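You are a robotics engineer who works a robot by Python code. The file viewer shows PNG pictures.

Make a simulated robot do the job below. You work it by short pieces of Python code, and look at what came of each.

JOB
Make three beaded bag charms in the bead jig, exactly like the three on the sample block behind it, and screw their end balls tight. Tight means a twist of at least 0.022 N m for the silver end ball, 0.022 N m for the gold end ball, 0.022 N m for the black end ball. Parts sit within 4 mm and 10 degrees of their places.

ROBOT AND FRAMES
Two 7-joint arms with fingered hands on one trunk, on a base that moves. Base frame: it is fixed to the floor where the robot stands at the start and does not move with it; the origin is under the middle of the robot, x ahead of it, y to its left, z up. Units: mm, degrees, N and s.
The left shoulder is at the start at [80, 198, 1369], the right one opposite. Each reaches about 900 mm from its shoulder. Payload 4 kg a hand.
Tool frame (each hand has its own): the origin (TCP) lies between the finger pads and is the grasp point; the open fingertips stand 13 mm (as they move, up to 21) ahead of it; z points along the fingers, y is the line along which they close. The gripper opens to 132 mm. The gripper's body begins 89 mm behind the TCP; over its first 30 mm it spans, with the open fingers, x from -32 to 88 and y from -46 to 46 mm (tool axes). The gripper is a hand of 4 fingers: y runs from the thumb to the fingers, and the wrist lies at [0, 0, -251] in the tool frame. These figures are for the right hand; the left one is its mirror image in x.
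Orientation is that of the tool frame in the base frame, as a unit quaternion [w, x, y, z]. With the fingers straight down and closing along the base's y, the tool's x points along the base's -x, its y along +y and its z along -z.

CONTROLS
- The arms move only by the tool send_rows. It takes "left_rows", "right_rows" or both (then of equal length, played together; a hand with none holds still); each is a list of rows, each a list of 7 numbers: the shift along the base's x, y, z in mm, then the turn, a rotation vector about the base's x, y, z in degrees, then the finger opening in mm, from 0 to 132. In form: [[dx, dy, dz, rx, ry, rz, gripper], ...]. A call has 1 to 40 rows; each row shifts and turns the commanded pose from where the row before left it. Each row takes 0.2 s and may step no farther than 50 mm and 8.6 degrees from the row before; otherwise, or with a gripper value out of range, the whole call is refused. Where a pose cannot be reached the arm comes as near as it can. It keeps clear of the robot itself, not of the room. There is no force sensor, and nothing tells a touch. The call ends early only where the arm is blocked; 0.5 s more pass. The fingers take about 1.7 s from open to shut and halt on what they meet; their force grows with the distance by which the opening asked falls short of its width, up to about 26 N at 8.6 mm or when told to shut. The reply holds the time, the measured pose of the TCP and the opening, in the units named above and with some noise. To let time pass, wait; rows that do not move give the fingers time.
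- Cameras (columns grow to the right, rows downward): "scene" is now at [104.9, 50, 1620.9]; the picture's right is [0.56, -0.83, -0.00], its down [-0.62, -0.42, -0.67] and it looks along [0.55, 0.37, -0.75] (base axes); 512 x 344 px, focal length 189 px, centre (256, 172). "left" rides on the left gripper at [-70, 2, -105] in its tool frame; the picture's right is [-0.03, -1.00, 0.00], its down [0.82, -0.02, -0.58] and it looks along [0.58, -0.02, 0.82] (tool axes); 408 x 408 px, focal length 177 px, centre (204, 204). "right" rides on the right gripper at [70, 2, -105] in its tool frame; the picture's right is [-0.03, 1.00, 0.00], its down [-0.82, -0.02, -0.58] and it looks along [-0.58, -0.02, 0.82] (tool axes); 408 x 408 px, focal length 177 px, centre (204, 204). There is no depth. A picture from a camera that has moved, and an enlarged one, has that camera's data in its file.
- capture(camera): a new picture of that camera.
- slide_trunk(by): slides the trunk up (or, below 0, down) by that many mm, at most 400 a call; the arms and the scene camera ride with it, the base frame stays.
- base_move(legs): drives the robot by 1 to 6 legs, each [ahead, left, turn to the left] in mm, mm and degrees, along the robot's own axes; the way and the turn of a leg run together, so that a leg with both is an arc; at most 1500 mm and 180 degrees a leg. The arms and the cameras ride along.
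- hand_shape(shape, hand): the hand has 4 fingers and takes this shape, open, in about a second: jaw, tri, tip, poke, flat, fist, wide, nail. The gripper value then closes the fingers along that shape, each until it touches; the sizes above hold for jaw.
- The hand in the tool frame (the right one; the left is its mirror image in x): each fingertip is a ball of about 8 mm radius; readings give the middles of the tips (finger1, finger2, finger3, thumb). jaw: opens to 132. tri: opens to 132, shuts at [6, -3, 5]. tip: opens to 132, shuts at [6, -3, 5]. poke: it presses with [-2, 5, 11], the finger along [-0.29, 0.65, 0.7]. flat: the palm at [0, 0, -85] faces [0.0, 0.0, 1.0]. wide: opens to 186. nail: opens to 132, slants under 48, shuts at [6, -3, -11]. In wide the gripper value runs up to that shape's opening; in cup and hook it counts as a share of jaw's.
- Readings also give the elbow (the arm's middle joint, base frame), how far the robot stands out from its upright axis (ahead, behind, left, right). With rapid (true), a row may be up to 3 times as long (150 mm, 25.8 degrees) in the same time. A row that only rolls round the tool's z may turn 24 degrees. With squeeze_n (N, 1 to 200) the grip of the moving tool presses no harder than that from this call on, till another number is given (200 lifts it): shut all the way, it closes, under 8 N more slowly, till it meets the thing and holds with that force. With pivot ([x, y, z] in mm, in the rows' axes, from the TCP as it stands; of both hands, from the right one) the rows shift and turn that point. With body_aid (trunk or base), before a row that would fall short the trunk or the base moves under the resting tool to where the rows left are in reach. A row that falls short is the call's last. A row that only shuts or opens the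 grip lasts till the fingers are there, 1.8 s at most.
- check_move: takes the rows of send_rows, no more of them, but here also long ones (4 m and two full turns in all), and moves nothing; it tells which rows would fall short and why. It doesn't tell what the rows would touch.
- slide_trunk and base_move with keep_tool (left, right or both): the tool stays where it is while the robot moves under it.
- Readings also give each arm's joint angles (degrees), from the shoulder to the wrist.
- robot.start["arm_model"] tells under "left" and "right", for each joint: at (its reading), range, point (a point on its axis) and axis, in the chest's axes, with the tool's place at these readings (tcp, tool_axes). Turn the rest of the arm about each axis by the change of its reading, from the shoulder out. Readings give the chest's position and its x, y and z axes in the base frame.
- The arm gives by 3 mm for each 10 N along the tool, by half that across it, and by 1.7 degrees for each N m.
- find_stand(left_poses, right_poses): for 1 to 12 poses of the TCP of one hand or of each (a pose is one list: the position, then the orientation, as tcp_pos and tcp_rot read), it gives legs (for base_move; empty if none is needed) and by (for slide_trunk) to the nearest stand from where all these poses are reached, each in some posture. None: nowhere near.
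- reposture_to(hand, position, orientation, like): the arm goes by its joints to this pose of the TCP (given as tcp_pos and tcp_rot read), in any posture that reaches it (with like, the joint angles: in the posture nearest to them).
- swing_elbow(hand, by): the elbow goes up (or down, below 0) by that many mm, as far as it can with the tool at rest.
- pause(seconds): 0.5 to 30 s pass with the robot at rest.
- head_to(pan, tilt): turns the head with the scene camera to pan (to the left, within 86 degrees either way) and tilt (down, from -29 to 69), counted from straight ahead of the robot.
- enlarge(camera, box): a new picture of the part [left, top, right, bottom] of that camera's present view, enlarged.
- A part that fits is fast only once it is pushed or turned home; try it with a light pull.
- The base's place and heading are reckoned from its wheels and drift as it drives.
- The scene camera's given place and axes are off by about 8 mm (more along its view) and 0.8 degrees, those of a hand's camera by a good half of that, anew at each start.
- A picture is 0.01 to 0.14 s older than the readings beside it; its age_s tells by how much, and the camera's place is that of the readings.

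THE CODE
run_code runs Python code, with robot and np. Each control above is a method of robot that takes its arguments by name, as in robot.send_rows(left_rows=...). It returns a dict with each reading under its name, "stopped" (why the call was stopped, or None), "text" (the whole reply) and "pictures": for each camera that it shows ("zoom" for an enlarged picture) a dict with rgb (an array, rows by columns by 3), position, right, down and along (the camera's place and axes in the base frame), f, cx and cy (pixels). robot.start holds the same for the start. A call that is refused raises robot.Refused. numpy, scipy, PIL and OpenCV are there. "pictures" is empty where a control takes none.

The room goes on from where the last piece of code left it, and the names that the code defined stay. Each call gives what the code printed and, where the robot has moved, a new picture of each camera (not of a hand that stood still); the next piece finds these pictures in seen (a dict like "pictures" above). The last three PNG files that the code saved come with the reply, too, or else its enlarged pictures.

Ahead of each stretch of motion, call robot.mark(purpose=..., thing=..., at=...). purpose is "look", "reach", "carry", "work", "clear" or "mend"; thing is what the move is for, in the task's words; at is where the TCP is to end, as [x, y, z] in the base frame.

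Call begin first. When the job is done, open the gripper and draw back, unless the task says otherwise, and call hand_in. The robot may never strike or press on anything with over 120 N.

Request:
begin()

```text
The code runs in /workdir/runs/start0.
clock: 0.0
left_tcp_pos: [293.3, 440.9, 1011.1]
left_tcp_rot: [0.0, 0.0, 1.0, 0.0]
left_opening: 131.8
left_shape: jaw
left_fingertips: [[-17.4, 74.0, 4.5], [18.1, 73.9, 4.9], [17.8, -73.6, 5.6], [-17.4, -74.1, 5.8]]
left_joint angles: [49.0, -41.0, 86.7, 72.4, 105.9, 163.9, 146.9]
left_elbow: [105.8, 221.9, 1153.1]
right_tcp_pos: [630.9, 78.1, 1093.1]
right_tcp_rot: [0.0, 0.0, 1.0, 0.0]
right_opening: 131.8
right_shape: jaw
right_fingertips: [[17.8, 73.9, 5.7], [-17.8, 73.3, 4.4], [-18.3, -75.1, 5.2], [18.6, -73.7, 5.1]]
right_joint angles: [-26.6, 57.3, 20.6, 31.3, 125.8, 140.4, 62.4]
right_elbow: [359.8, -57.2, 1276.5]
trunk travel left (down, up): [-779.0, 61.0]
robot x, y, heading: [0.8, 1.8, -0.0]
stands out: [688.0, 275.0, 525.0, 287.0]
chest position: [3.1, 2.6, 1368.2]
chest axes: [[1.0, 0.0, -0.0023], [0.0, 1.0, -0.0013], [0.0023, 0.0013, 1.0]]
head pan, tilt: [33.9, 48.0]
at 0 s; pictures: scene, right, left
```

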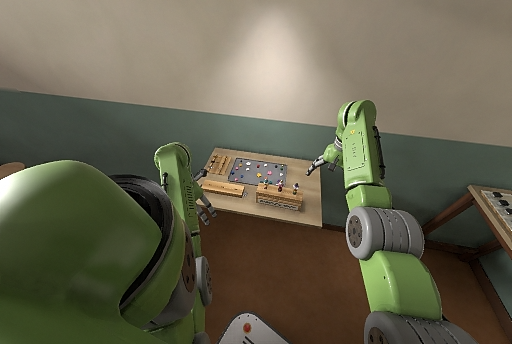

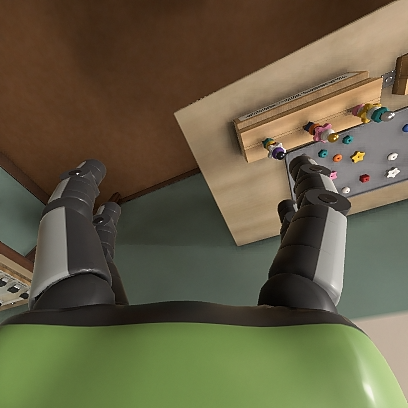

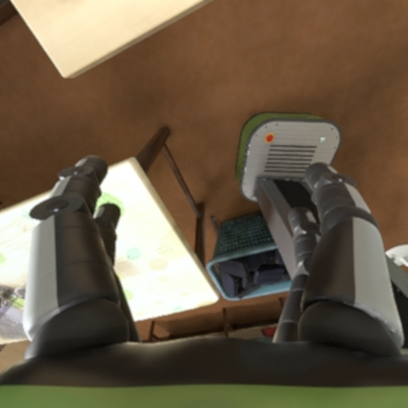

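```python
import json
print(robot.start.keys())
for k,v in robot.start['pictures'].items():
    print(k,{a:(b if a!='rgb' else b.shape) for a,b in v.items()})
print(robot.start['arm_model'])
r=robot.enlarge(camera='scene',box=[190,135,330,229])
print(r['text'])
r=robot.enlarge(camera='right',box=[220,40,408,228])
print(r['text'])
```

```text
dict_keys(['stopped', 'text', 'clock', 'left_tcp_pos', 'left_tcp_rot', 'left_opening', 'left_shape', 'left_fingertips', 'left_joint angles', 'left_elbow', 'right_tcp_pos', 'right_tcp_rot', 'right_opening', 'right_shape', 'right_fingertips', 'right_joint angles', 'right_elbow', 'trunk travel left (down, up)', 'robot x, y, heading', 'stands out', 'chest position', 'chest axes', 'head pan, tilt', 'pictures', 'arm_model'])
scene {'position': array([ 104.9,   50. , 1620.9]), 'right': array([ 5.575e-01, -8.302e-01, -2.000e-04]), 'down': array([-0.6189, -0.4155, -0.6665]), 'along': array([ 0.5533,  0.3717, -0.7455]), 'f': 188.9, 'cx': 256.0, 'cy': 172.0, 'age_s': 0.041, 'rgb': (344, 512, 3)}
right {'position': array([ 561.4,   79.9, 1196.3]), 'right': array([ 2.700e-02,  9.997e-01, -4.000e-04]), 'down': array([ 0.8169, -0.0218,  0.5762]), 'along': array([ 0.576 , -0.0158, -0.8173]), 'f': 177.2, 'cx': 204.0, 'cy': 204.0, 'age_s': 0.038, 'rgb': (408, 408, 3)}
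left {'position': array([ 361.7,  443.3, 1114.7]), 'right': array([ 2.410e-02, -9.997e-01,  9.000e-04]), 'down': array([-0.8162, -0.0192,  0.5774]), 'along': array([-0.5772, -0.0147, -0.8164]), 'f': 177.2, 'cx': 204.0, 'cy': 204.0, 'age_s': 0.025, 'rgb': (408, 408, 3)}
{'left': {'at': [48.96, -40.96, 86.66, 72.43, 105.88, 163.87, 146.88], 'range': [[-107.0, 107.0], [-66.0, 124.0], [-26.0, 95.0], [2.0, 147.0], [-164.0, 164.0], [-164.0, 164.0], [-172.0, 172.0]], 'point': [[76.6, 195.6, 100.6], [76.9, 195.7, 0.6], [4.9, 112.8, -126.5], [100.5, 222.6, -217.7], [168.2, 300.3, -203.1], [288.1, 438.2, -104.9], [288.3, 438.4, -174.9]], 'axis': [[-0.0023, -0.0013, 1.0], [0.7543, -0.6565, 0.0009], [0.7543, -0.6565, 0.0009], [0.7543, -0.6565, 0.0009], [-0.5779, -0.6646, -0.4736], [-0.7272, -0.474, 0.4964], [-0.0039, -0.0019, 1.0]], 'slides': [False, False, False, False, False, False, False], 'tcp': [289.0, 438.7, -356.2], 'tool_axes': [[-1.0, 0.0, -0.0039], [0.0, 1.0, 0.0019], [0.0039, 0.0019, -1.0]]}, 'right': {'at': [-26.6, 57.34, 20.55, 31.33, 125.76, 140.39, 62.38], 'range': [[-107.0, 107.0], [-66.0, 124.0], [-26.0, 95.0], [2.0, 147.0], [-164.0, 164.0], [-164.0, 164.0], [-172.0, 172.0]], 'point': [[76.6, -199.5, 100.1], [76.9, -199.4, 0.1], [203.5, -135.9, -90.2], [357.1, -59.0, -89.7], [450.1, -12.4, -91.3], [625.2, 75.2, -22.5], [625.4, 75.3, -92.5]], 'axis': [[0.0023, 0.0013, -1.0], [0.4477, -0.8942, -0.0002], [0.4477, -0.8942, -0.0002], [0.4477, -0.8942, -0.0002], [0.8436, 0.4223, 0.3317], [0.4037, 0.7682, -0.4969], [0.0039, 0.0023, -1.0]], 'slides': [False, False, False, False, False, False, False], 'tcp': [626.1, 75.7, -273.8], 'tool_axes': [[-1.0, 0.0004, -0.0039], [0.0004, 1.0, 0.0022], [0.0039, 0.0023, -1.0]]}}
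3.66 times; it has an f, cx and cy of its own
2.17 times; it has an f, cx and cy of its own
at 0 s; pictures: 002_zoom.png, 003_zoom.png
```

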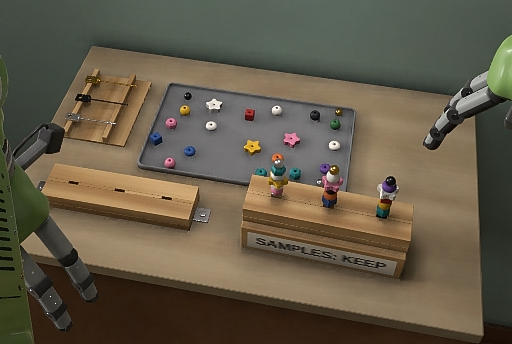

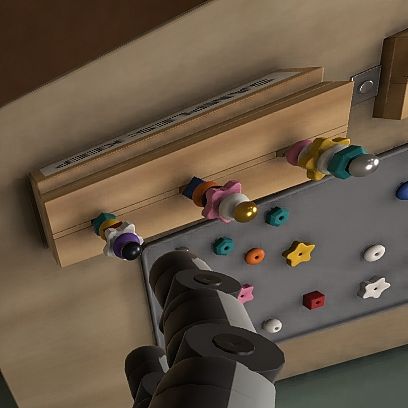

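```python
from PIL import Image
Z={}
def zoom(cam,box,name=None,scale=None):
    r=robot.enlarge(camera=cam,box=box)
    p=r['pictures']['zoom']
    if name:
        Z[name]=p
        im=Image.fromarray(p['rgb'])
        if scale: im=im.resize((int(im.width*scale),int(im.height*scale)),Image.LANCZOS)
        im.save(name+'.png')
    return p
a=zoom('scene',[190,145,270,199],'s1',2)
b=zoom('scene',[225,150,305,204],'s2',2)
c=zoom('scene',[245,165,315,212],'s3',2)
print({k:v for k,v in a.items() if k!='rgb'},a['rgb'].shape)
```

```text
{'position': array([ 104.9,   50. , 1620.9]), 'right': array([ 5.575e-01, -8.302e-01, -2.000e-04]), 'down': array([-0.6189, -0.4155, -0.6665]), 'along': array([ 0.5533,  0.3717, -0.7455]), 'f': 1203.7, 'cx': 421.6, 'cy': 172.0, 'age_s': 0.041} (344, 512, 3)
at 0 s; pictures: s1.png, s2.png, s3.png
```

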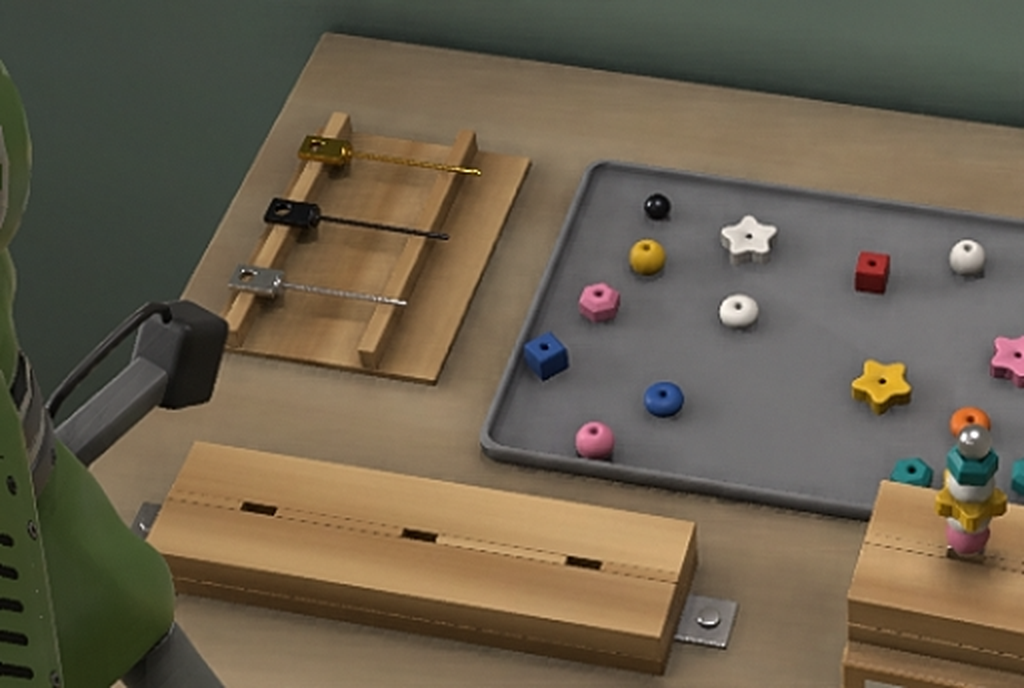

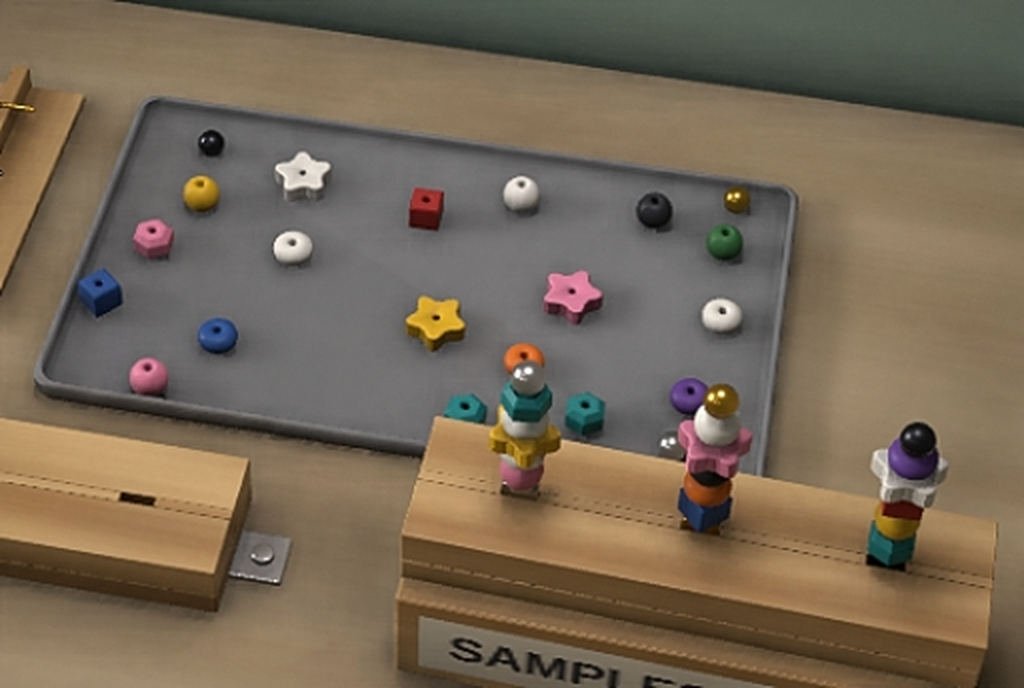

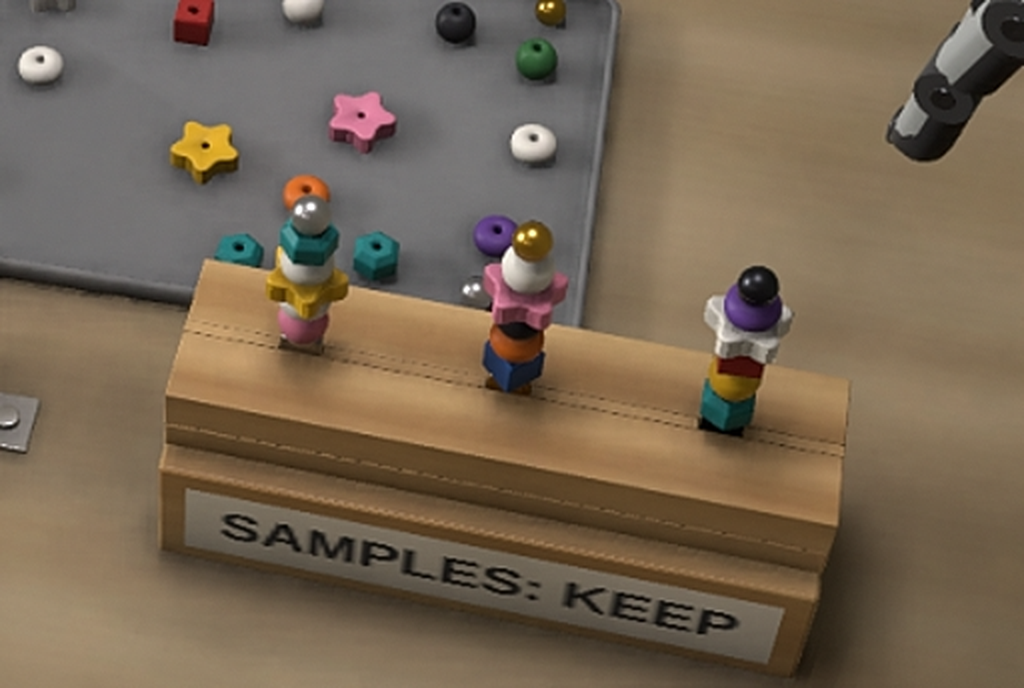

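```python
a=zoom('scene',[256,170,304,202],'s4',2)
b=zoom('right',[255,110,325,180],'r1',2.5)
c=zoom('right',[335,85,405,155],'r2',2.5)
```

```text
at 0 s; pictures: s4.png, r1.png, r2.png
```

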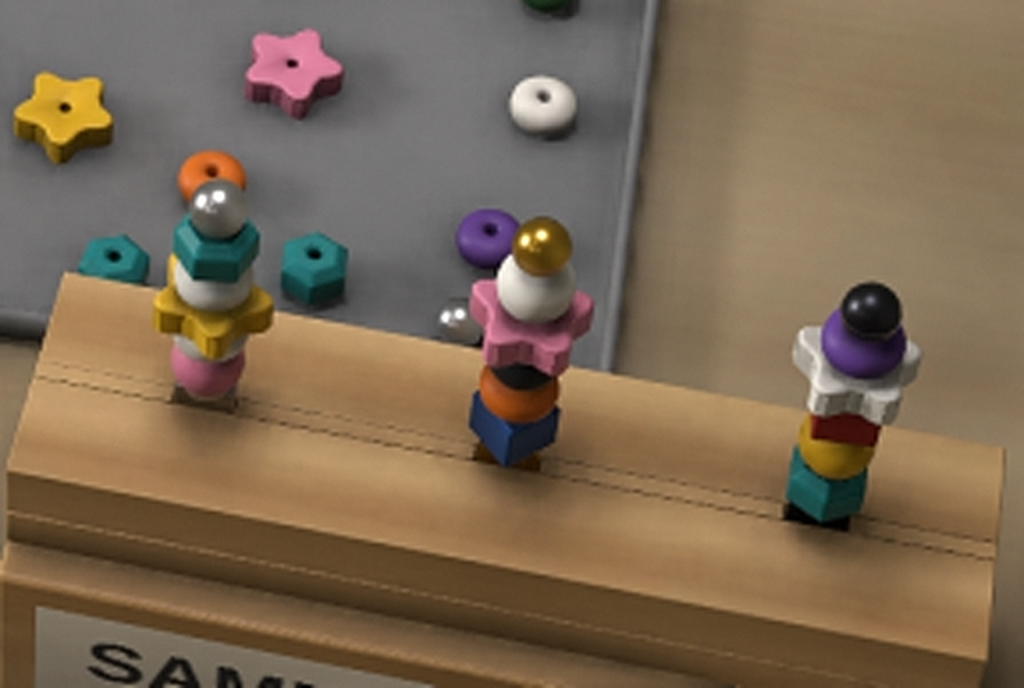

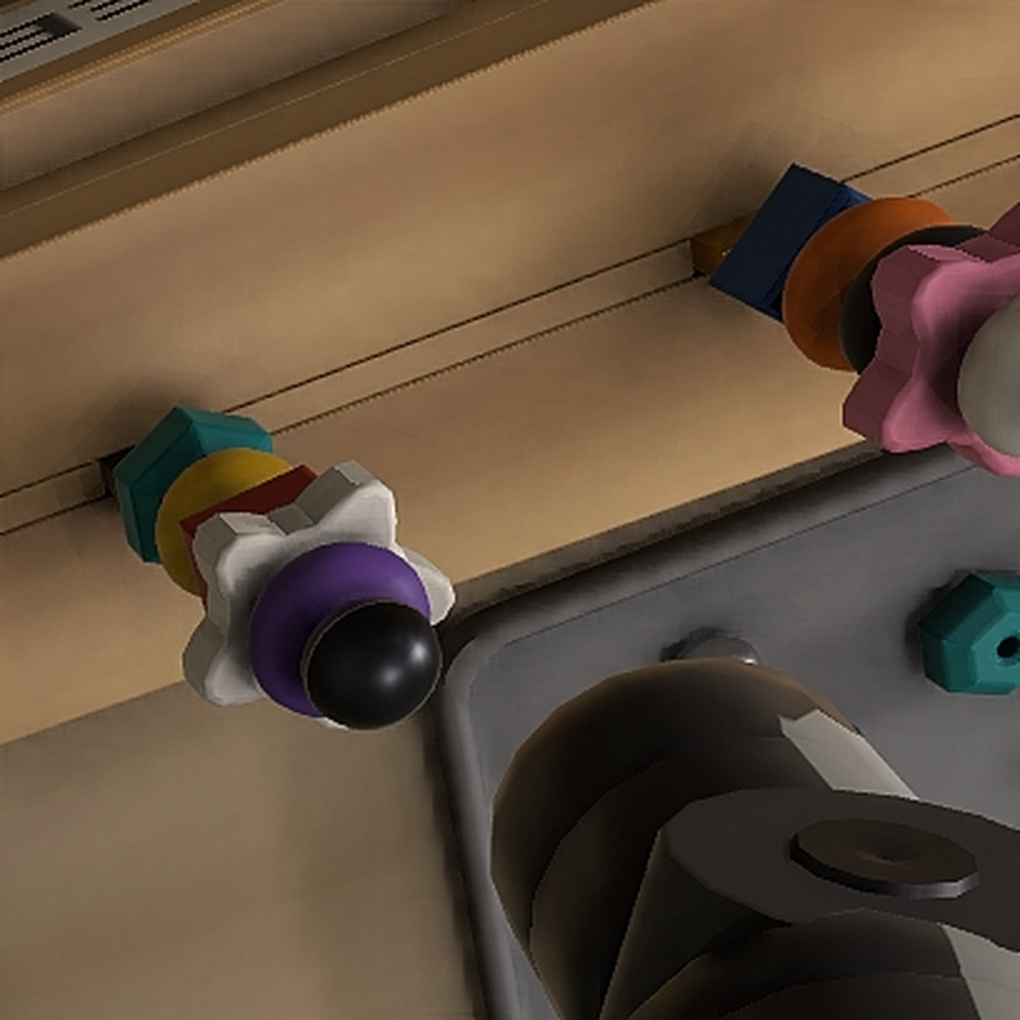

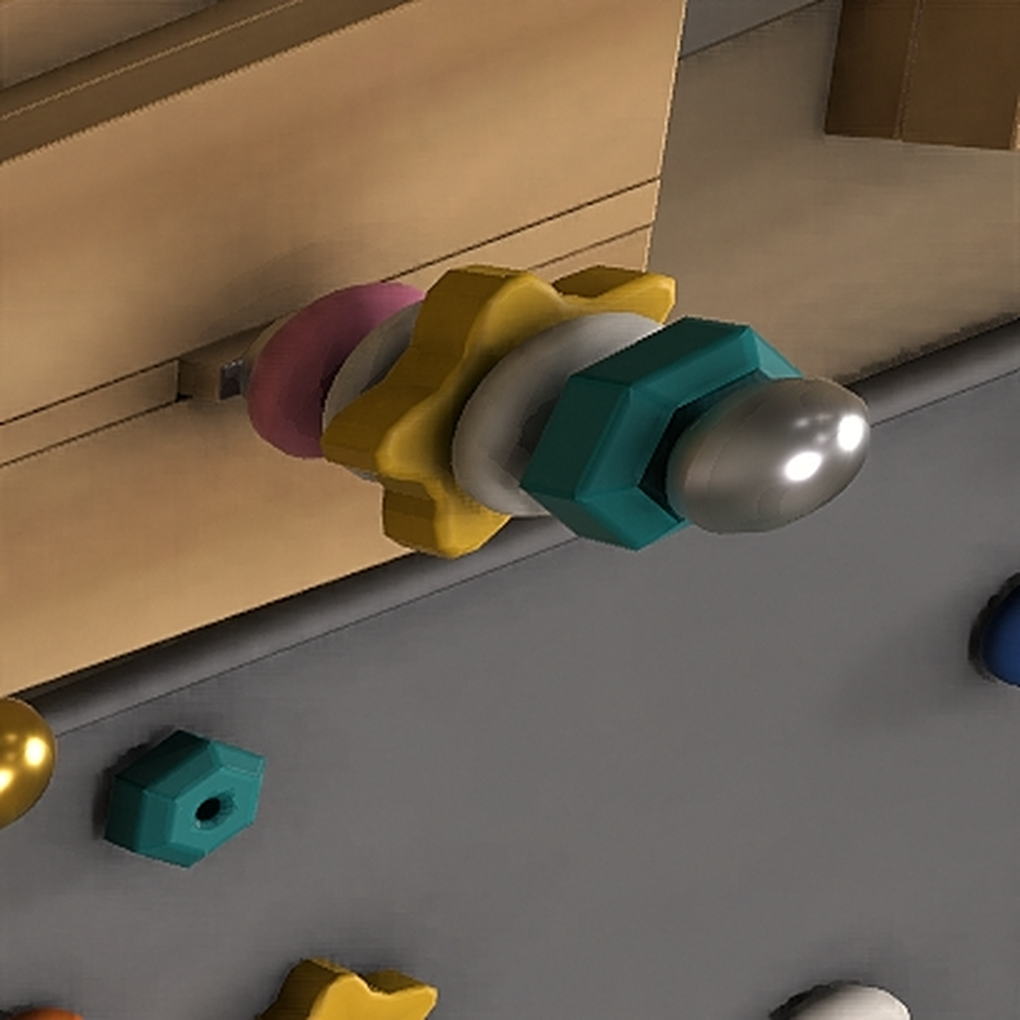

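```python
def ray(p,u,v):
    d=np.array(p['along'])+np.array(p['right'])*(u-p['cx'])/p['f']+np.array(p['down'])*(v-p['cy'])/p['f']
    return np.array(p['position'],float),d/np.linalg.norm(d)
def onz(p,u,v,z):
    o,d=ray(p,u,v); return o+d*(z-o[2])/d[2]
def proj(p,X):
    d=np.array(X,float)-np.array(p['position']); z=d@np.array(p['along'])
    return np.array([p['cx']+p['f']*(d@np.array(p['right']))/z,p['cy']+p['f']*(d@np.array(p['down']))/z])
def tri(*rays):
    A=np.zeros((3,3));b=np.zeros(3)
    for o,d in rays:
        M=np.eye(3)-np.outer(d,d);A+=M;b+=M@o
    X=np.linalg.solve(A,b)
    return X,[float(np.linalg.norm(np.cross(X-o,d))) for o,d in rays]
np.set_printoptions(precision=2,suppress=True,linewidth=150)
print('black ball',tri(ray(Z['s4'],871/2,310/2),ray(Z['r1'],372/2.5,664/2.5)))
print('silver ball',tri(ray(Z['s4'],217/2,207/2),ray(Z['r2'],768/2.5,455/2.5)))
print('teal hole',tri(ray(Z['s4'],314/2,255/2),ray(Z['r1'],1008/2.5,650/2.5)))
print('teal hole2',tri(ray(Z['s4'],114/2,256/2),ray(Z['r2'],207/2.5,809/2.5)))
a=zoom('right',[300,120,408,228],'r3',2.5)
b=zoom('right',[160,0,408,248],'r4',2.5)
c=zoom('scene',[190,135,330,229],'s0',2)
```

```text
black ball (array([661.42, 195.48, 927.75]), [0.6291465065004569, 0.6291465065004234])
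silver ball (array([609.16, 330.63, 926.  ]), [1.6891953037951937, 1.6891953037951435])
teal hole (array([713.82, 358.83, 783.49]), [3.0403043654789434, 3.0403043654789688])
teal hole2 (array([681.64, 401.52, 786.4 ]), [2.837336867141976, 2.837336867141722])
at 0 s; pictures: r3.png, r4.png, s0.png
```

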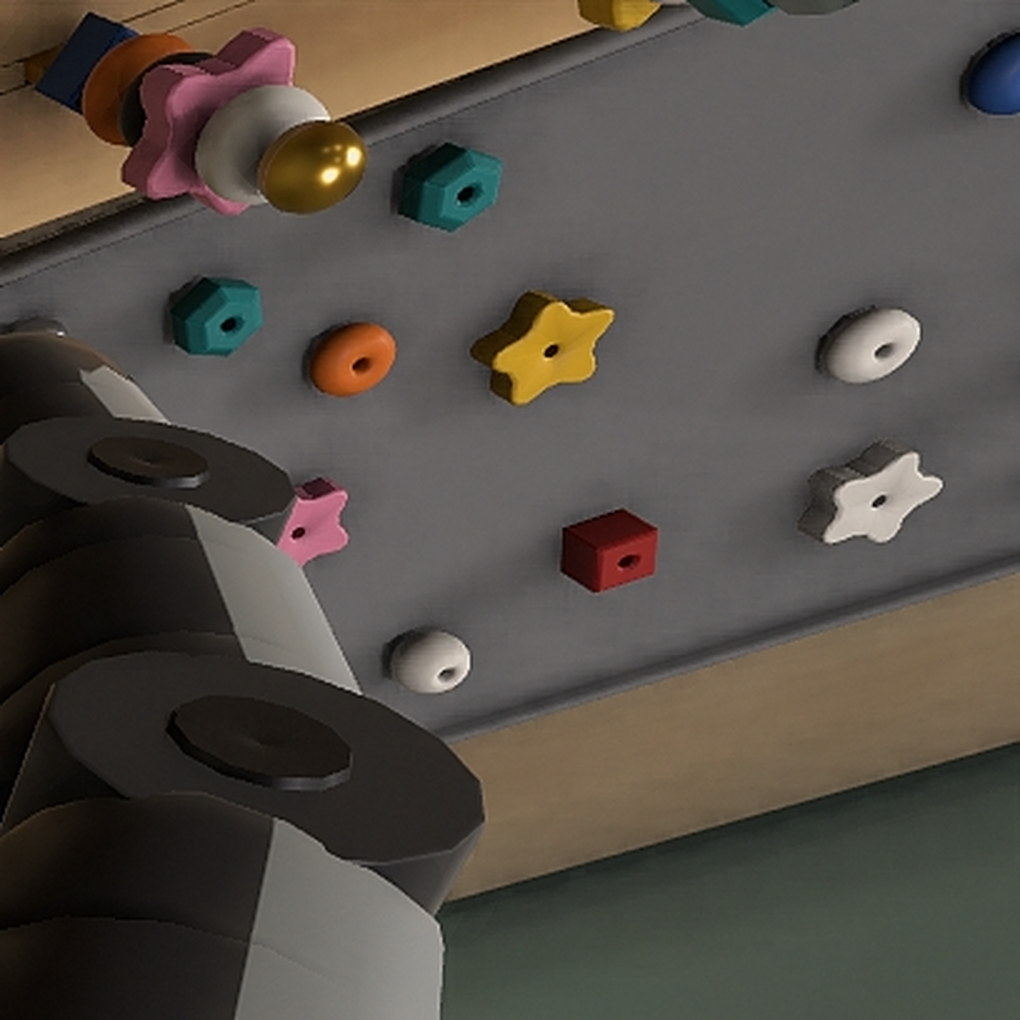

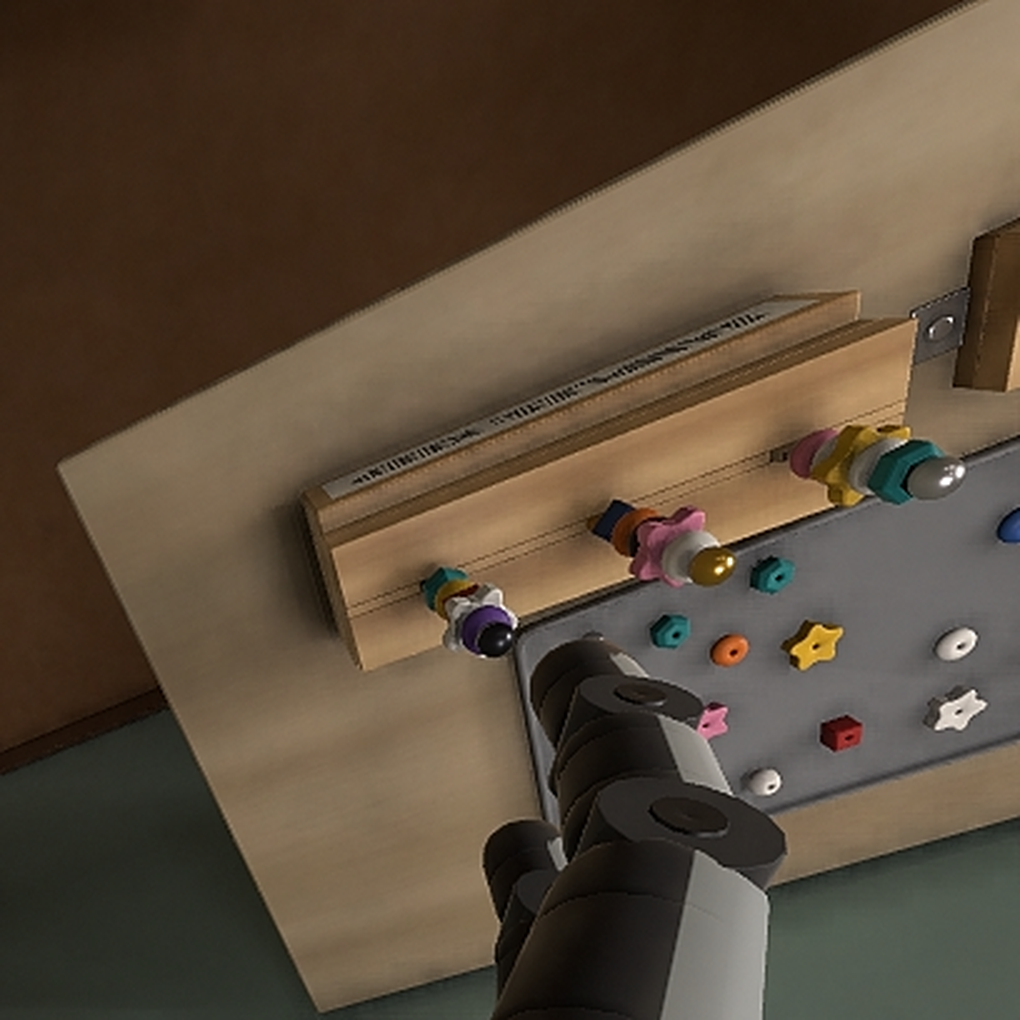

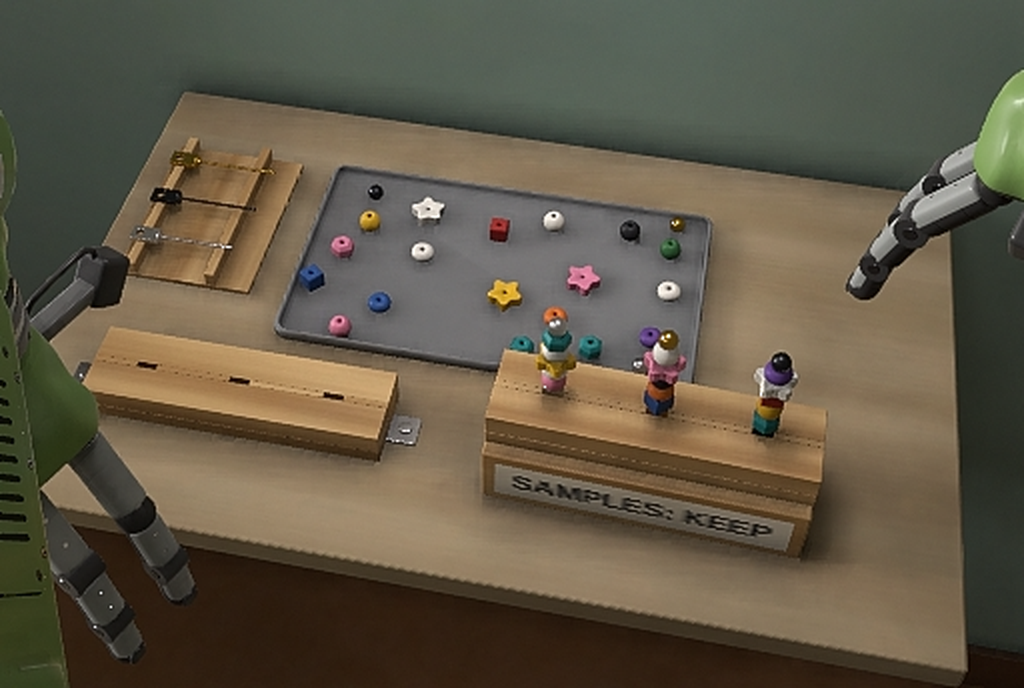

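```python
S=lambda n,u,v,s: ray(Z[n],u/s,v/s)
print('table corner',tri(S('s0',966,672,2),S('r4',58,465,2.5)))
print('jig screw',tri(S('s1',708,617,2),S('r4',940,327,2.5)))
print('ystar',tri(S('s2',436,318,2),S('r3',551,351,2.5)))
print('wstar',tri(S('s2',303,173,2),S('r3',879,501,2.5)))
print('red',tri(S('s2',426,199,2),S('r3',628,562,2.5)))
print('white',tri(S('s2',521,184,2),S('r3',447,675,2.5)))
print('blk top corner',tri(S('s3',838,524,2),S('r4',331,546,2.5)))
print('blk top corner',tri(S('s3',167,396,2),S('r4',917,320,2.5)))
zt=768
for n,(u,v) in dict(nr=(966,672),fl=(186,93),near=(130,519),fr=(900,189)).items():
    print(n,onz(Z['s0'],u/2,v/2,zt))
for n,(u,v,z) in dict(s1=(259,509,zt+30),s2=(419,535,zt+30),s3=(584,562,zt+30),jc1=(197,442,zt+30),jc2=(695,521,zt+30),jc3=(660,638,zt+30),jc3b=(664,672,zt),
   gh=(318,148,zt+20),gt=(481,172,zt+20),bh=(283,210,zt+20),bt=(448,237,zt+20),sh=(248,276,zt+20),st=(406,303,zt+20),mat1=(598,162,zt+5),mat2=(482,448,zt+5)).items():
    print(n,onz(Z['s1'],u/2,v/2,z))
```

```text
table corner (array([619.48,  14.13, 771.23]), [0.4269510532080544, 0.42695105320804083])
jig screw (array([570.59, 433.19, 778.05]), [2.3445768466079997, 2.3445768466078745])
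ystar (array([722.  , 443.35, 782.15]), [3.8101391853550615, 3.810139185355274])
wstar (array([763.99, 547.65, 784.24]), [4.822886780380801, 4.822886780380622])
red (array([778.36, 485.49, 789.09]), [4.41313278473497, 4.413132784734968])
white (array([813.54, 453.54, 787.8 ]), [4.535428189679639, 4.535428189679437])
blk top corner (array([644.13, 144.94, 853.71]), [0.15627812470818433, 0.15627812470817987])
blk top corner (array([566.2 , 358.32, 854.04]), [2.5039916505697524, 2.5039916505698416])
nr [621.29  14.4  768.  ]
fl [768.38 830.17 768.  ]
near [400.48 551.81 768.  ]
fr [1020.76  225.95  768.  ]
s1 [495.58 616.56 798.  ]
s2 [523.35 549.94 798.  ]
s3 [551.39 482.43 798.  ]
jc1 [508.01 665.25 798.  ]
jc2 [595.31 456.28 798.  ]
jc3 [538.1  432.29 798.  ]
jc3b [540.87 434.37 768.  ]
gh [685.8  756.92 788.  ]
gt [717.94 678.14 788.  ]
bh [643.45 741.4  788.  ]
bt [674.2  662.54 788.  ]
sh [601.17 724.79 788.  ]
st [629.74 650.81 788.  ]
mat1 [767.65 644.88 773.  ]
mat2 [589.94 573.8  773.  ]
at 0 s; pictures: none, as the robot has not moved
```

```python
a=zoom('left',[0,0,408,408],'l0',2.5)
b=zoom('scene',[0,0,512,344],'s00',2)
c=zoom('right',[0,0,408,408],'r0',2.5)
```

```text
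at 0 s; pictures: l0.png, s00.png, r0.png
```

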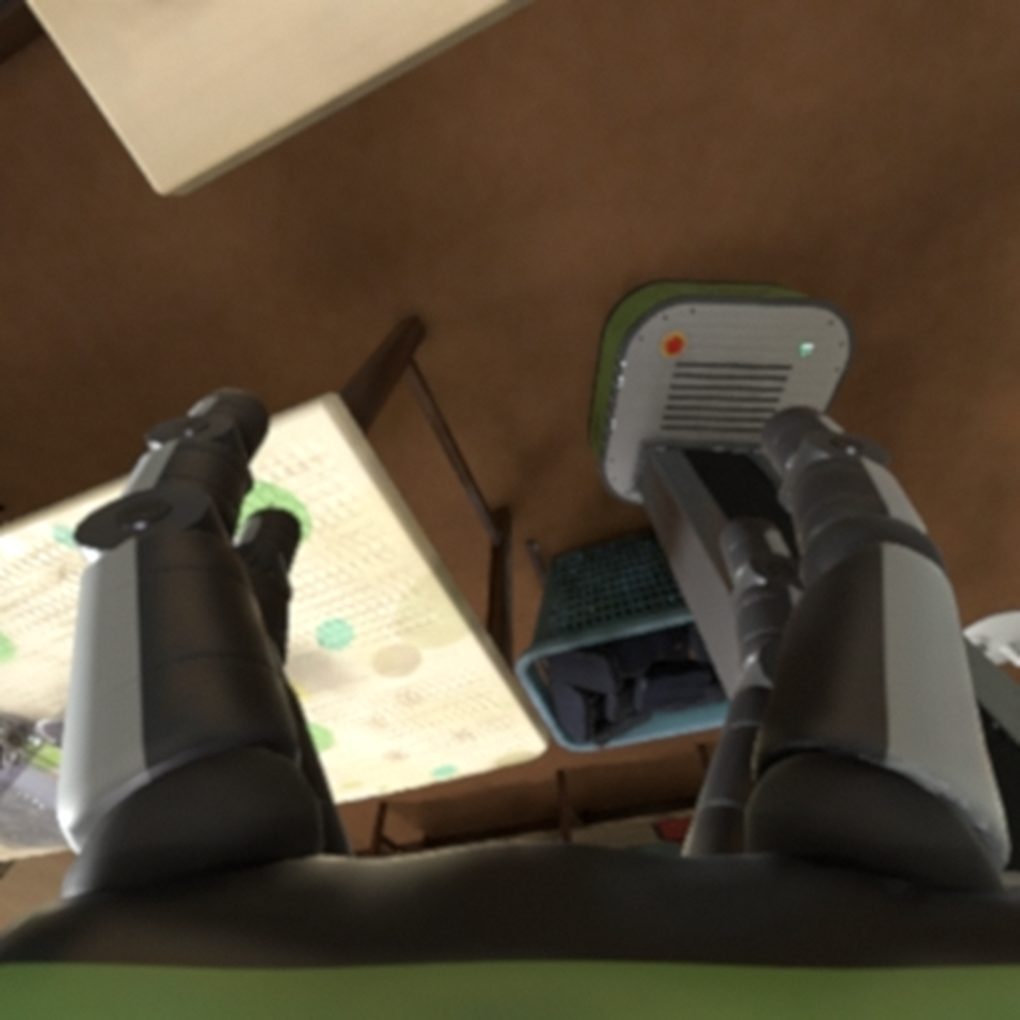

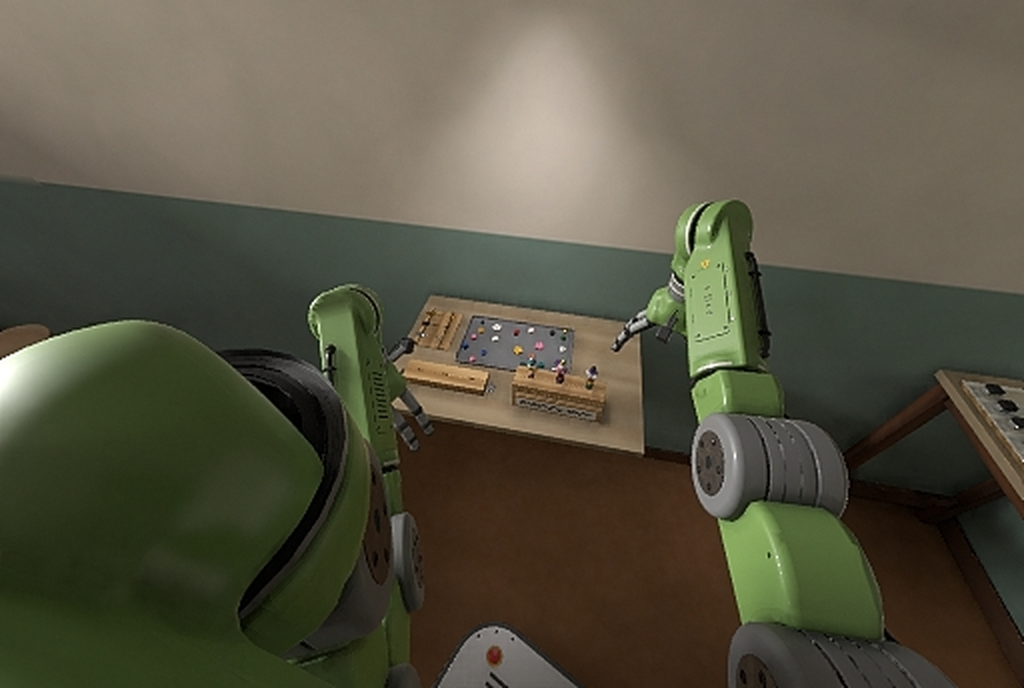

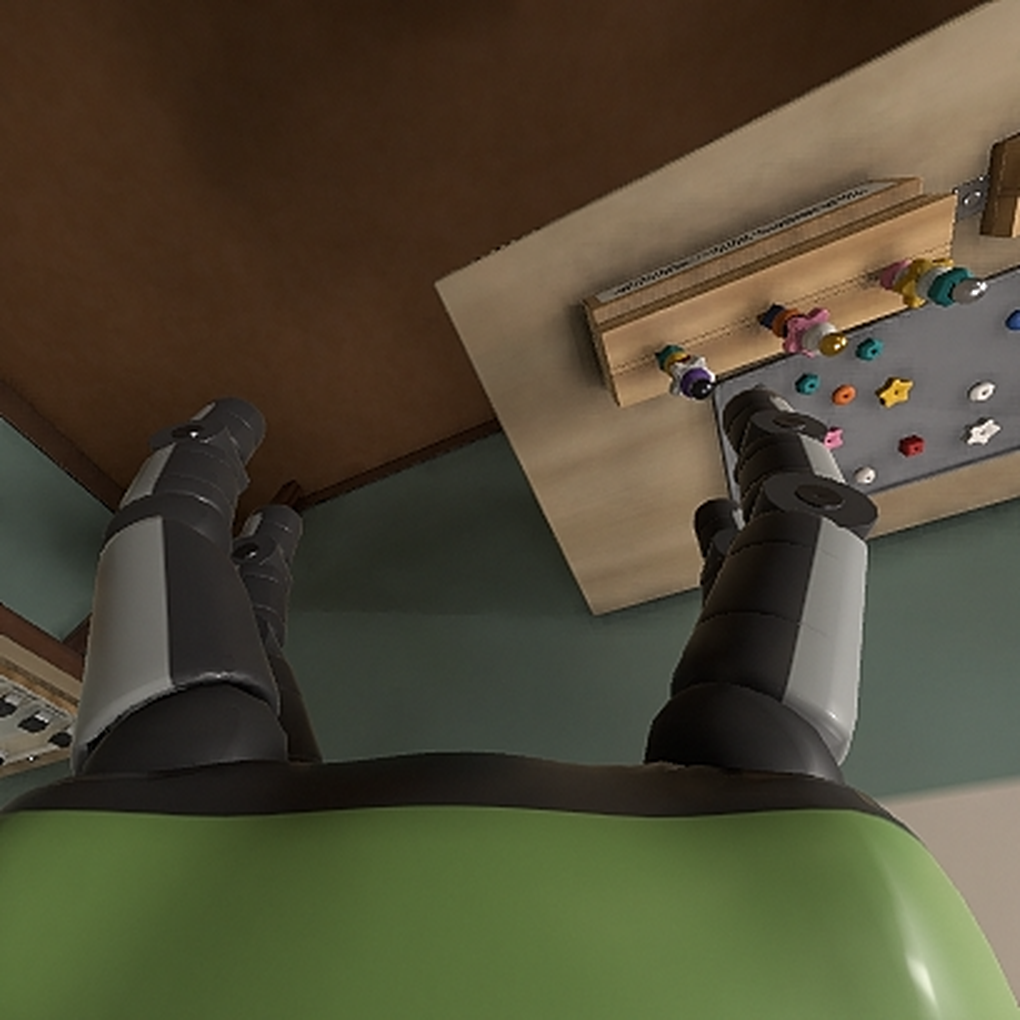

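```python
from scipy.spatial.transform import Rotation as Rot
TH=np.radians(22.6)
U=np.array([np.cos(TH),np.sin(TH),0]);V=np.array([-np.sin(TH),np.cos(TH),0]);W=np.array([0,0,1.])
T=np.stack([U,V,W],1)   # table->base
tb=lambda X:T.T@np.array(X,float)
bt=lambda X:T@np.array(X,float)
L=lambda u,v,z:onz(Z['l0'],u/2.5,v/2.5,z)
print('foot1',tb(L(415,320,0)),'foot2',tb(L(503,510,0)))
for z in (600,700,750,800):
    print(z,tb(L(333,395,z)),tb(L(546,748,z)))
print('work corner',tb(L(165,192,770)))
for z in (100,200,250,300): print('base',z,L(650,285,z),L(595,350,z),L(700,297,z),L(603,460,z),L(852,335,z))
print('wall foot',tb(onz(Z['r0'],400/2.5,470/2.5,0)),tb(onz(Z['s00'],665/2,462/2,0)))
AM=robot.start['arm_model']
def fk(side,q):
    m=AM[side];R=np.eye(3);t=np.zeros(3);pts=[];axs=[]
    for i in range(7):
        p=np.array(m['point'][i]);a=np.array(m['axis'][i]);a=a/np.linalg.norm(a)
        pts.append(R@p+t);axs.append(R@a)
        Ri=Rot.from_rotvec(a*np.radians(q[i]-m['at'][i])).as_matrix()
        t=R@(p-Ri@p)+t;R=R@Ri
    return R@np.array(m['tcp'])+t,R@np.array(m['tool_axes']).T,np.array(pts),np.array(axs)
for s in ('left','right'):
    p,R,pts,axs=fk(s,[0]*7);print(s,p);print(R);print(pts);print(axs)
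```

```text
foot1 [363.34 564.82   0.  ] foot2 [-223.19  574.7     0.  ]
600 [399.71 538.55 600.  ] [-489.    566.68  600.  ]
700 [420.03 486.43 700.  ] [-296.02  509.09  700.  ]
750 [430.19 460.36 750.  ] [-199.53  480.29  750.  ]
800 [440.35 434.3  800.  ] [-103.04  451.5   800.  ]
work corner [585.32 472.28 770.  ]
base 100 [219.9 149.8 100. ] [ 86.64 245.68 100.  ] [199.87  40.41 100.  ] [-190.93  187.26  100.  ] [ 132.12 -313.88  100.  ]
base 200 [233.87 178.73 200.  ] [113.75 265.16 200.  ] [215.81  80.11 200.  ] [-136.47  212.49  200.  ] [ 154.74 -239.26  200.  ]
base 250 [240.86 193.19 250.  ] [127.3  274.89 250.  ] [223.79  99.97 250.  ] [-109.23  225.11  250.  ] [ 166.05 -201.95  250.  ]
base 300 [247.85 207.65 300.  ] [140.86 284.63 300.  ] [231.76 119.82 300.  ] [-82.   237.72 300.  ] [ 177.37 -164.64  300.  ]
wall foot [1040.01 -737.04    0.  ] [ 973.55 -524.66    0.  ]
left [  78.74  196.79 -891.77]
[[-0.  1.  0.]
 [ 1.  0.  0.]
 [ 0.  0. -1.]]
[[  76.6   195.6   100.6 ]
 [  76.85  195.66    0.6 ]
 [  77.22  195.87 -167.36]
 [ 113.6   196.15 -335.26]
 [  77.87  196.2  -433.02]
 [  78.35  196.51 -640.47]
 [  78.4   196.57 -710.47]]
[[-0.   -0.    1.  ]
 [ 0.   -1.   -0.  ]
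 [ 0.   -1.   -0.  ]
 [ 0.   -1.   -0.  ]
 [-0.   -0.    1.  ]
 [-0.   -0.87  0.5 ]
 [-0.   -0.    1.  ]]
right [  79.04 -198.02 -892.24]
[[ 0.  1.  0.]
 [ 1. -0.  0.]
 [ 0.  0. -1.]]
[[  76.6  -199.5   100.1 ]
 [  76.88 -199.43    0.1 ]
 [  77.23 -199.11 -167.87]
 [ 113.7  -198.89 -335.73]
 [  77.91 -198.72 -433.41]
 [  78.45 -198.44 -640.94]
 [  78.65 -198.26 -710.94]]
[[ 0.    0.   -1.  ]
 [-0.   -1.   -0.  ]
 [-0.   -1.   -0.  ]
 [-0.   -1.   -0.  ]
 [ 0.    0.   -1.  ]
 [ 0.   -0.87 -0.5 ]
 [ 0.    0.   -1.  ]]
at 0 s; pictures: none, as the robot has not moved
```

```python
robot.mark(purpose='reach',thing='silver rod (shape the hand for a pinch)',at=[631,78,1093])
r=robot.hand_shape(shape='tip',hand='right')
print(r['text'])
a=zoom('scene',[290,130,370,184],'h1',2)
```

```text
clock: 0.9
left_tcp_pos: [293.3, 441.3, 1010.6]
left_tcp_rot: [-0.001, 0.0, 1.0, 0.0]
left_opening: 131.8
left_shape: jaw
left_fingertips: [[-17.4, 74.0, 4.5], [18.1, 73.9, 4.9], [17.8, -73.6, 5.6], [-17.4, -74.1, 5.8]]
left_joint angles: [49.0, -41.1, 86.9, 72.3, 105.8, 163.9, 146.8]
left_elbow: [105.8, 221.9, 1153.1]
right_tcp_pos: [630.8, 78.4, 1093.1]
right_tcp_rot: [0.0, 0.0, 1.0, -0.001]
right_opening: 131.8
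right_shape: tip
right_fingertips: [[17.8, 73.9, 5.7], [-17.8, 73.3, 4.4], [-18.3, -75.1, 5.2], [18.6, -73.7, 5.1]]
right_joint angles: [-26.6, 57.5, 20.4, 31.2, 125.8, 140.3, 62.4]
right_elbow: [359.8, -57.2, 1276.5]
trunk travel left (down, up): [-779.0, 61.0]
robot x, y, heading: [0.8, 1.8, -0.0]
stands out: [688.0, 275.0, 525.0, 287.0]
chest position: [3.1, 2.6, 1368.2]
chest axes: [[1.0, 0.0, -0.0023], [0.0, 1.0, -0.0013], [0.0023, 0.0013, 1.0]]
head pan, tilt: [33.9, 48.0]
at 1 s; pictures: scene, h1.png
```

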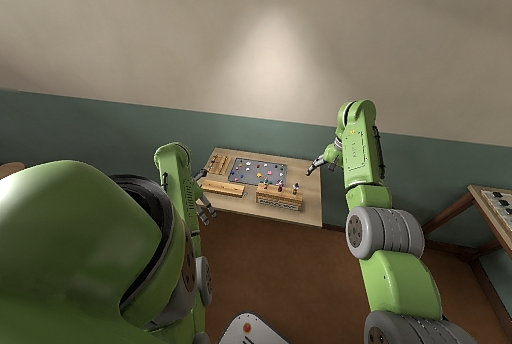

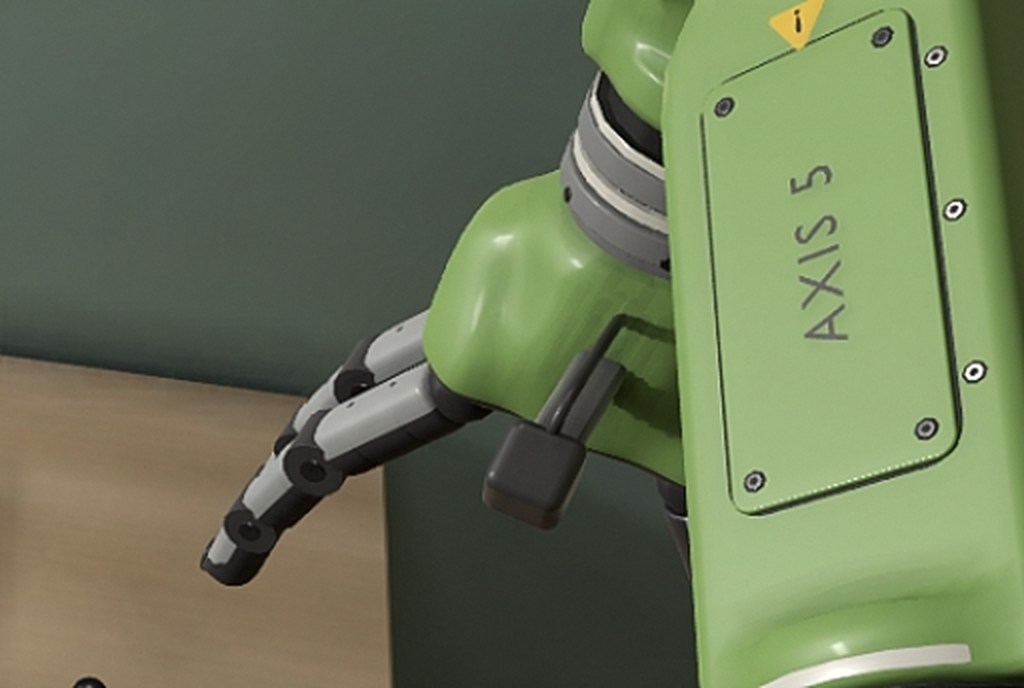

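```python
from scipy.optimize import least_squares
def ik(side,p,R,q0,w=0.02):
    rg=np.array(AM[side]['range']);q0=np.clip(q0,rg[:,0]+0.5,rg[:,1]-0.5);mid=rg.mean(1);half=(rg[:,1]-rg[:,0])/2
    def f(q):
        P,RR,_,_=fk(side,q)
        return np.r_[P-p,np.degrees(Rot.from_matrix(RR@R.T).as_rotvec())*3,w*(q-q0)*0.1,0.3*((q-mid)/half)**5]
    s=least_squares(f,q0,bounds=(rg[:,0],rg[:,1]))
    return s.x,np.linalg.norm(s.fun[:6])
def frame(z,x):
    z=np.array(z,float);z/=np.linalg.norm(z);x=np.array(x,float);x-=z*(x@z);x/=np.linalg.norm(x)
    return np.stack([x,np.cross(z,x),z],1)
def down(camdeg,side='right'):
    c=np.array([np.cos(np.radians(camdeg)),np.sin(np.radians(camdeg)),0])
    return frame([0,0,-1],c if side=='right' else -c)
poses={
 'slot1':([694,379,890],down(180)),'slot3':([694,233,890],down(180)),
 'blackball':([930,275,785],down(180)),'goldball':([925,-10,785],down(180)),'pink':([775,250,785],down(180)),
 'silverball':([780,10,785],down(270)),'silverball90':([780,10,785],down(90)),
 'rodpick45':([924,400,795],frame([0,1,-1],[0,1,1])),'rodput45':([694,379,840],frame([1,0,-1],[-1,0,-1])),
 'rodput45b':([694,379,840],frame([1,0,-1],[1,0,1])),
 'rodpick0':([924,400,795],down(270)),'rodput0':([694,379,840],frame([1,0,0],[0,0,1])),'rodput0_3':([694,233,840],frame([1,0,0],[0,0,1])),
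}
q0=np.array(AM['right']['at'])
for (u0,v0,cz) in [(330,230,1300),(380,230,1300),(300,260,1250)]:
    print('stand',u0,v0,cz)
    for n,(p,R) in poses.items():
        q,e=ik('right',np.array(p,float)-[u0+3,v0,cz],R,q0)
        print('  ',n,np.round(q),round(e,1), np.round(fk('right',q)[2][3]))
```

```text
stand 330 230 1300
   slot1 [-51.  -5.  65.  48. 127. 138.  88.] 0.0 [ 171.  -84. -219.]
   slot3 [-35. -33.  77.  67. 122. 145.  68.] 0.0 [ 119. -169. -237.]
   blackball [-25.  49.  -1.  36. 149. 101.  84.] 0.0 [ 326.  -82. -197.]
   goldball [  5.  27.  11.  58. 140. 118.  46.] 0.0 [ 286. -216. -259.]
   pink [-31.   3.  25.  75. 133. 130.  74.] 0.0 [ 180. -137. -299.]
   silverball [  3. -16.  43.  75. 134. 128. -49.] 0.0 [ 142. -203. -293.]
   silverball90 [  3.  -6.  24.  89. 129. 136. 126.] 0.0 [ 145. -203. -316.]
   rodpick45 [-29.  45. -12.  64. 164. 101. 172.] 89.2 [ 286.  -83. -241.]
   rodput45 [-73.  -3.  14.  93. 103. 108. 123.] 0.0 [  95. -142. -325.]
   rodput45b [-49.  20. -12. 123.  92. 164. 172.] 232.9 [ 153. -112. -319.]
   rodpick0 [-36.  67. -12.  19. 157.  81.  13.] 21.2 [ 331.  -16. -131.]
   rodput0 [-28.   1. -12. 135. 164. 110. 172.] 307.6 [  84. -195. -340.]
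   rodput0_3 [  3. -11. -11. 147. 164. 129. 172.] 262.1 [  17. -196. -334.]
stand 380 230 1300
   slot1 [-56. -14.  71.  52. 126. 141.  92.] 0.0 [ 144. -100. -225.]
   slot3 [-41. -42.  77.  77. 120. 147.  71.] 0.0 [  87. -190. -242.]
   blackball [-27.  32.   7.  55. 142. 116.  79.] 0.0 [ 275.  -96. -250.]
   goldball [  5.  13.  20.  67. 136. 125.  41.] 0.0 [ 237. -213. -284.]
   pink [-35.  -7.  30.  81. 131. 132.  76.] 0.0 [ 142. -154. -306.]
   silverball [  4. -26.  45.  84. 133. 130. -51.] 0.0 [  92. -200. -299.]
   silverball90 [  4. -16.  26.  97. 128. 137. 124.] 0.0 [  96. -200. -320.]
   rodpick45 [-30.  38. -12.  74. 164. 107. 172.] 79.0 [ 260.  -92. -265.]
   rodput45 [-81.  -5.  15.  95.  97. 116. 125.] 0.0 [  85. -151. -326.]
   rodput45b [-53.  16. -12. 128.  91. 164. 172.] 241.4 [ 132. -125. -327.]
   rodpick0 [-39.  61.  -7.  24. 152.  93.  11.] 0.0 [ 314.  -11. -153.]
   rodput0 [-29.  -3. -12. 140. 164. 114. 172.] 314.9 [  62. -208. -339.]
   rodput0_3 [ 11. -23.  -2. 147. 164. 137. 172.] 263.5 [ -23. -179. -323.]
stand 300 260 1250
   slot1 [-45.  -7.  78.  40. 122. 145.  78.] 0.0 [ 182.  -93. -186.]
   slot3 [-29. -32.  87.  61. 112. 157.  51.] 0.0 [ 137. -166. -210.]
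   blackball [-21.  51.   1.  38. 144. 110.  76.] 0.0 [ 342.  -96. -180.]
   goldball [  7.  34.  14.  51. 138. 123.  40.] 0.0 [ 318. -230. -225.]
   pink [-26.  -3.  47.  62. 130. 135.  65.] 0.0 [ 199. -141. -264.]
   silverball [  7. -17.  63.  58. 132. 131. -55.] 0.0 [ 175. -211. -251.]
   silverball90 [  7. -10.  47.  71. 126. 139. 119.] 0.0 [ 179. -212. -277.]
   rodpick45 [-25.  47. -12.  66. 164. 107. 172.] 76.6 [ 304.  -94. -229.]
   rodput45 [-67.  -7.  19. 101. 103. 112. 111.] 0.0 [  98. -151. -323.]
   rodput45b [-47.  20. -12. 130.  88. 164. 172.] 205.3 [ 157. -115. -319.]
   rodpick0 [-32.  72. -12.  19. 154.  89.   6.] 15.3 [ 351.  -28. -106.]
   rodput0 [-22.   2. -12. 141. 164. 115. 172.] 285.5 [  90. -194. -339.]
   rodput0_3 [  8. -11.  -4. 147. 164. 133. 172.] 239.0 [  38. -193. -337.]
at 1 s; pictures: none, as the robot has not moved
```

```python
ST={}
def upd(r):
    for k,v in r.items():
        if k not in('pictures','text'): ST[k]=v
    return r
upd(r)
def q2R(q): return Rot.from_quat([q[1],q[2],q[3],q[0]]).as_matrix()
def pose(side): return np.array(ST[side+'_tcp_pos'],float),q2R(ST[side+'_tcp_rot'])
def brief(r,sides=('right',)):
    print('t',r['clock'],'stopped',r['stopped'],'chest',r['chest position'])
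    for s in sides:
        print(s,r[s+'_tcp_pos'],r[s+'_tcp_rot'],'open',r[s+'_opening'],'q',r[s+'_joint angles']);print('   tips',r[s+'_fingertips'])
n=9
s=(1-np.cos(np.linspace(0,np.pi,n+1)))/2
d=np.array([390-631,-140-78,-20.])
rows=[[*(d*(s[i+1]-s[i])),0,0,0,30] for i in range(n)]
print(np.array(rows))
robot.mark(purpose='reach',thing='rods and beads (draw the hand in before driving)',at=[390,-140,1073])
r=upd(robot.send_rows(right_rows=rows));brief(r);print(r['text'])
```

```text
[[ -7.27  -6.57  -0.6    0.     0.     0.    30.  ]
 [-20.92 -18.93  -1.74   0.     0.     0.    30.  ]
 [-32.06 -29.    -2.66   0.     0.     0.    30.  ]
 [-39.33 -35.57  -3.26   0.     0.     0.    30.  ]
 [-41.85 -37.86  -3.47   0.     0.     0.    30.  ]
 [-39.33 -35.57  -3.26   0.     0.     0.    30.  ]
 [-32.06 -29.    -2.66   0.     0.     0.    30.  ]
 [-20.92 -18.93  -1.74   0.     0.     0.    30.  ]
 [ -7.27  -6.57  -0.6    0.     0.     0.    30.  ]]
Traceback (most recent call last):
  File "code10", line 20, in <module>
    r=upd(robot.send_rows(right_rows=rows));brief(r);print(r['text'])
          ~~~~~~~~~~~~~~~^^^^^^^^^^^^^^^^^
Refused: row 4 steps farther than a row can; nothing moved
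at 1 s; pictures: scene
```

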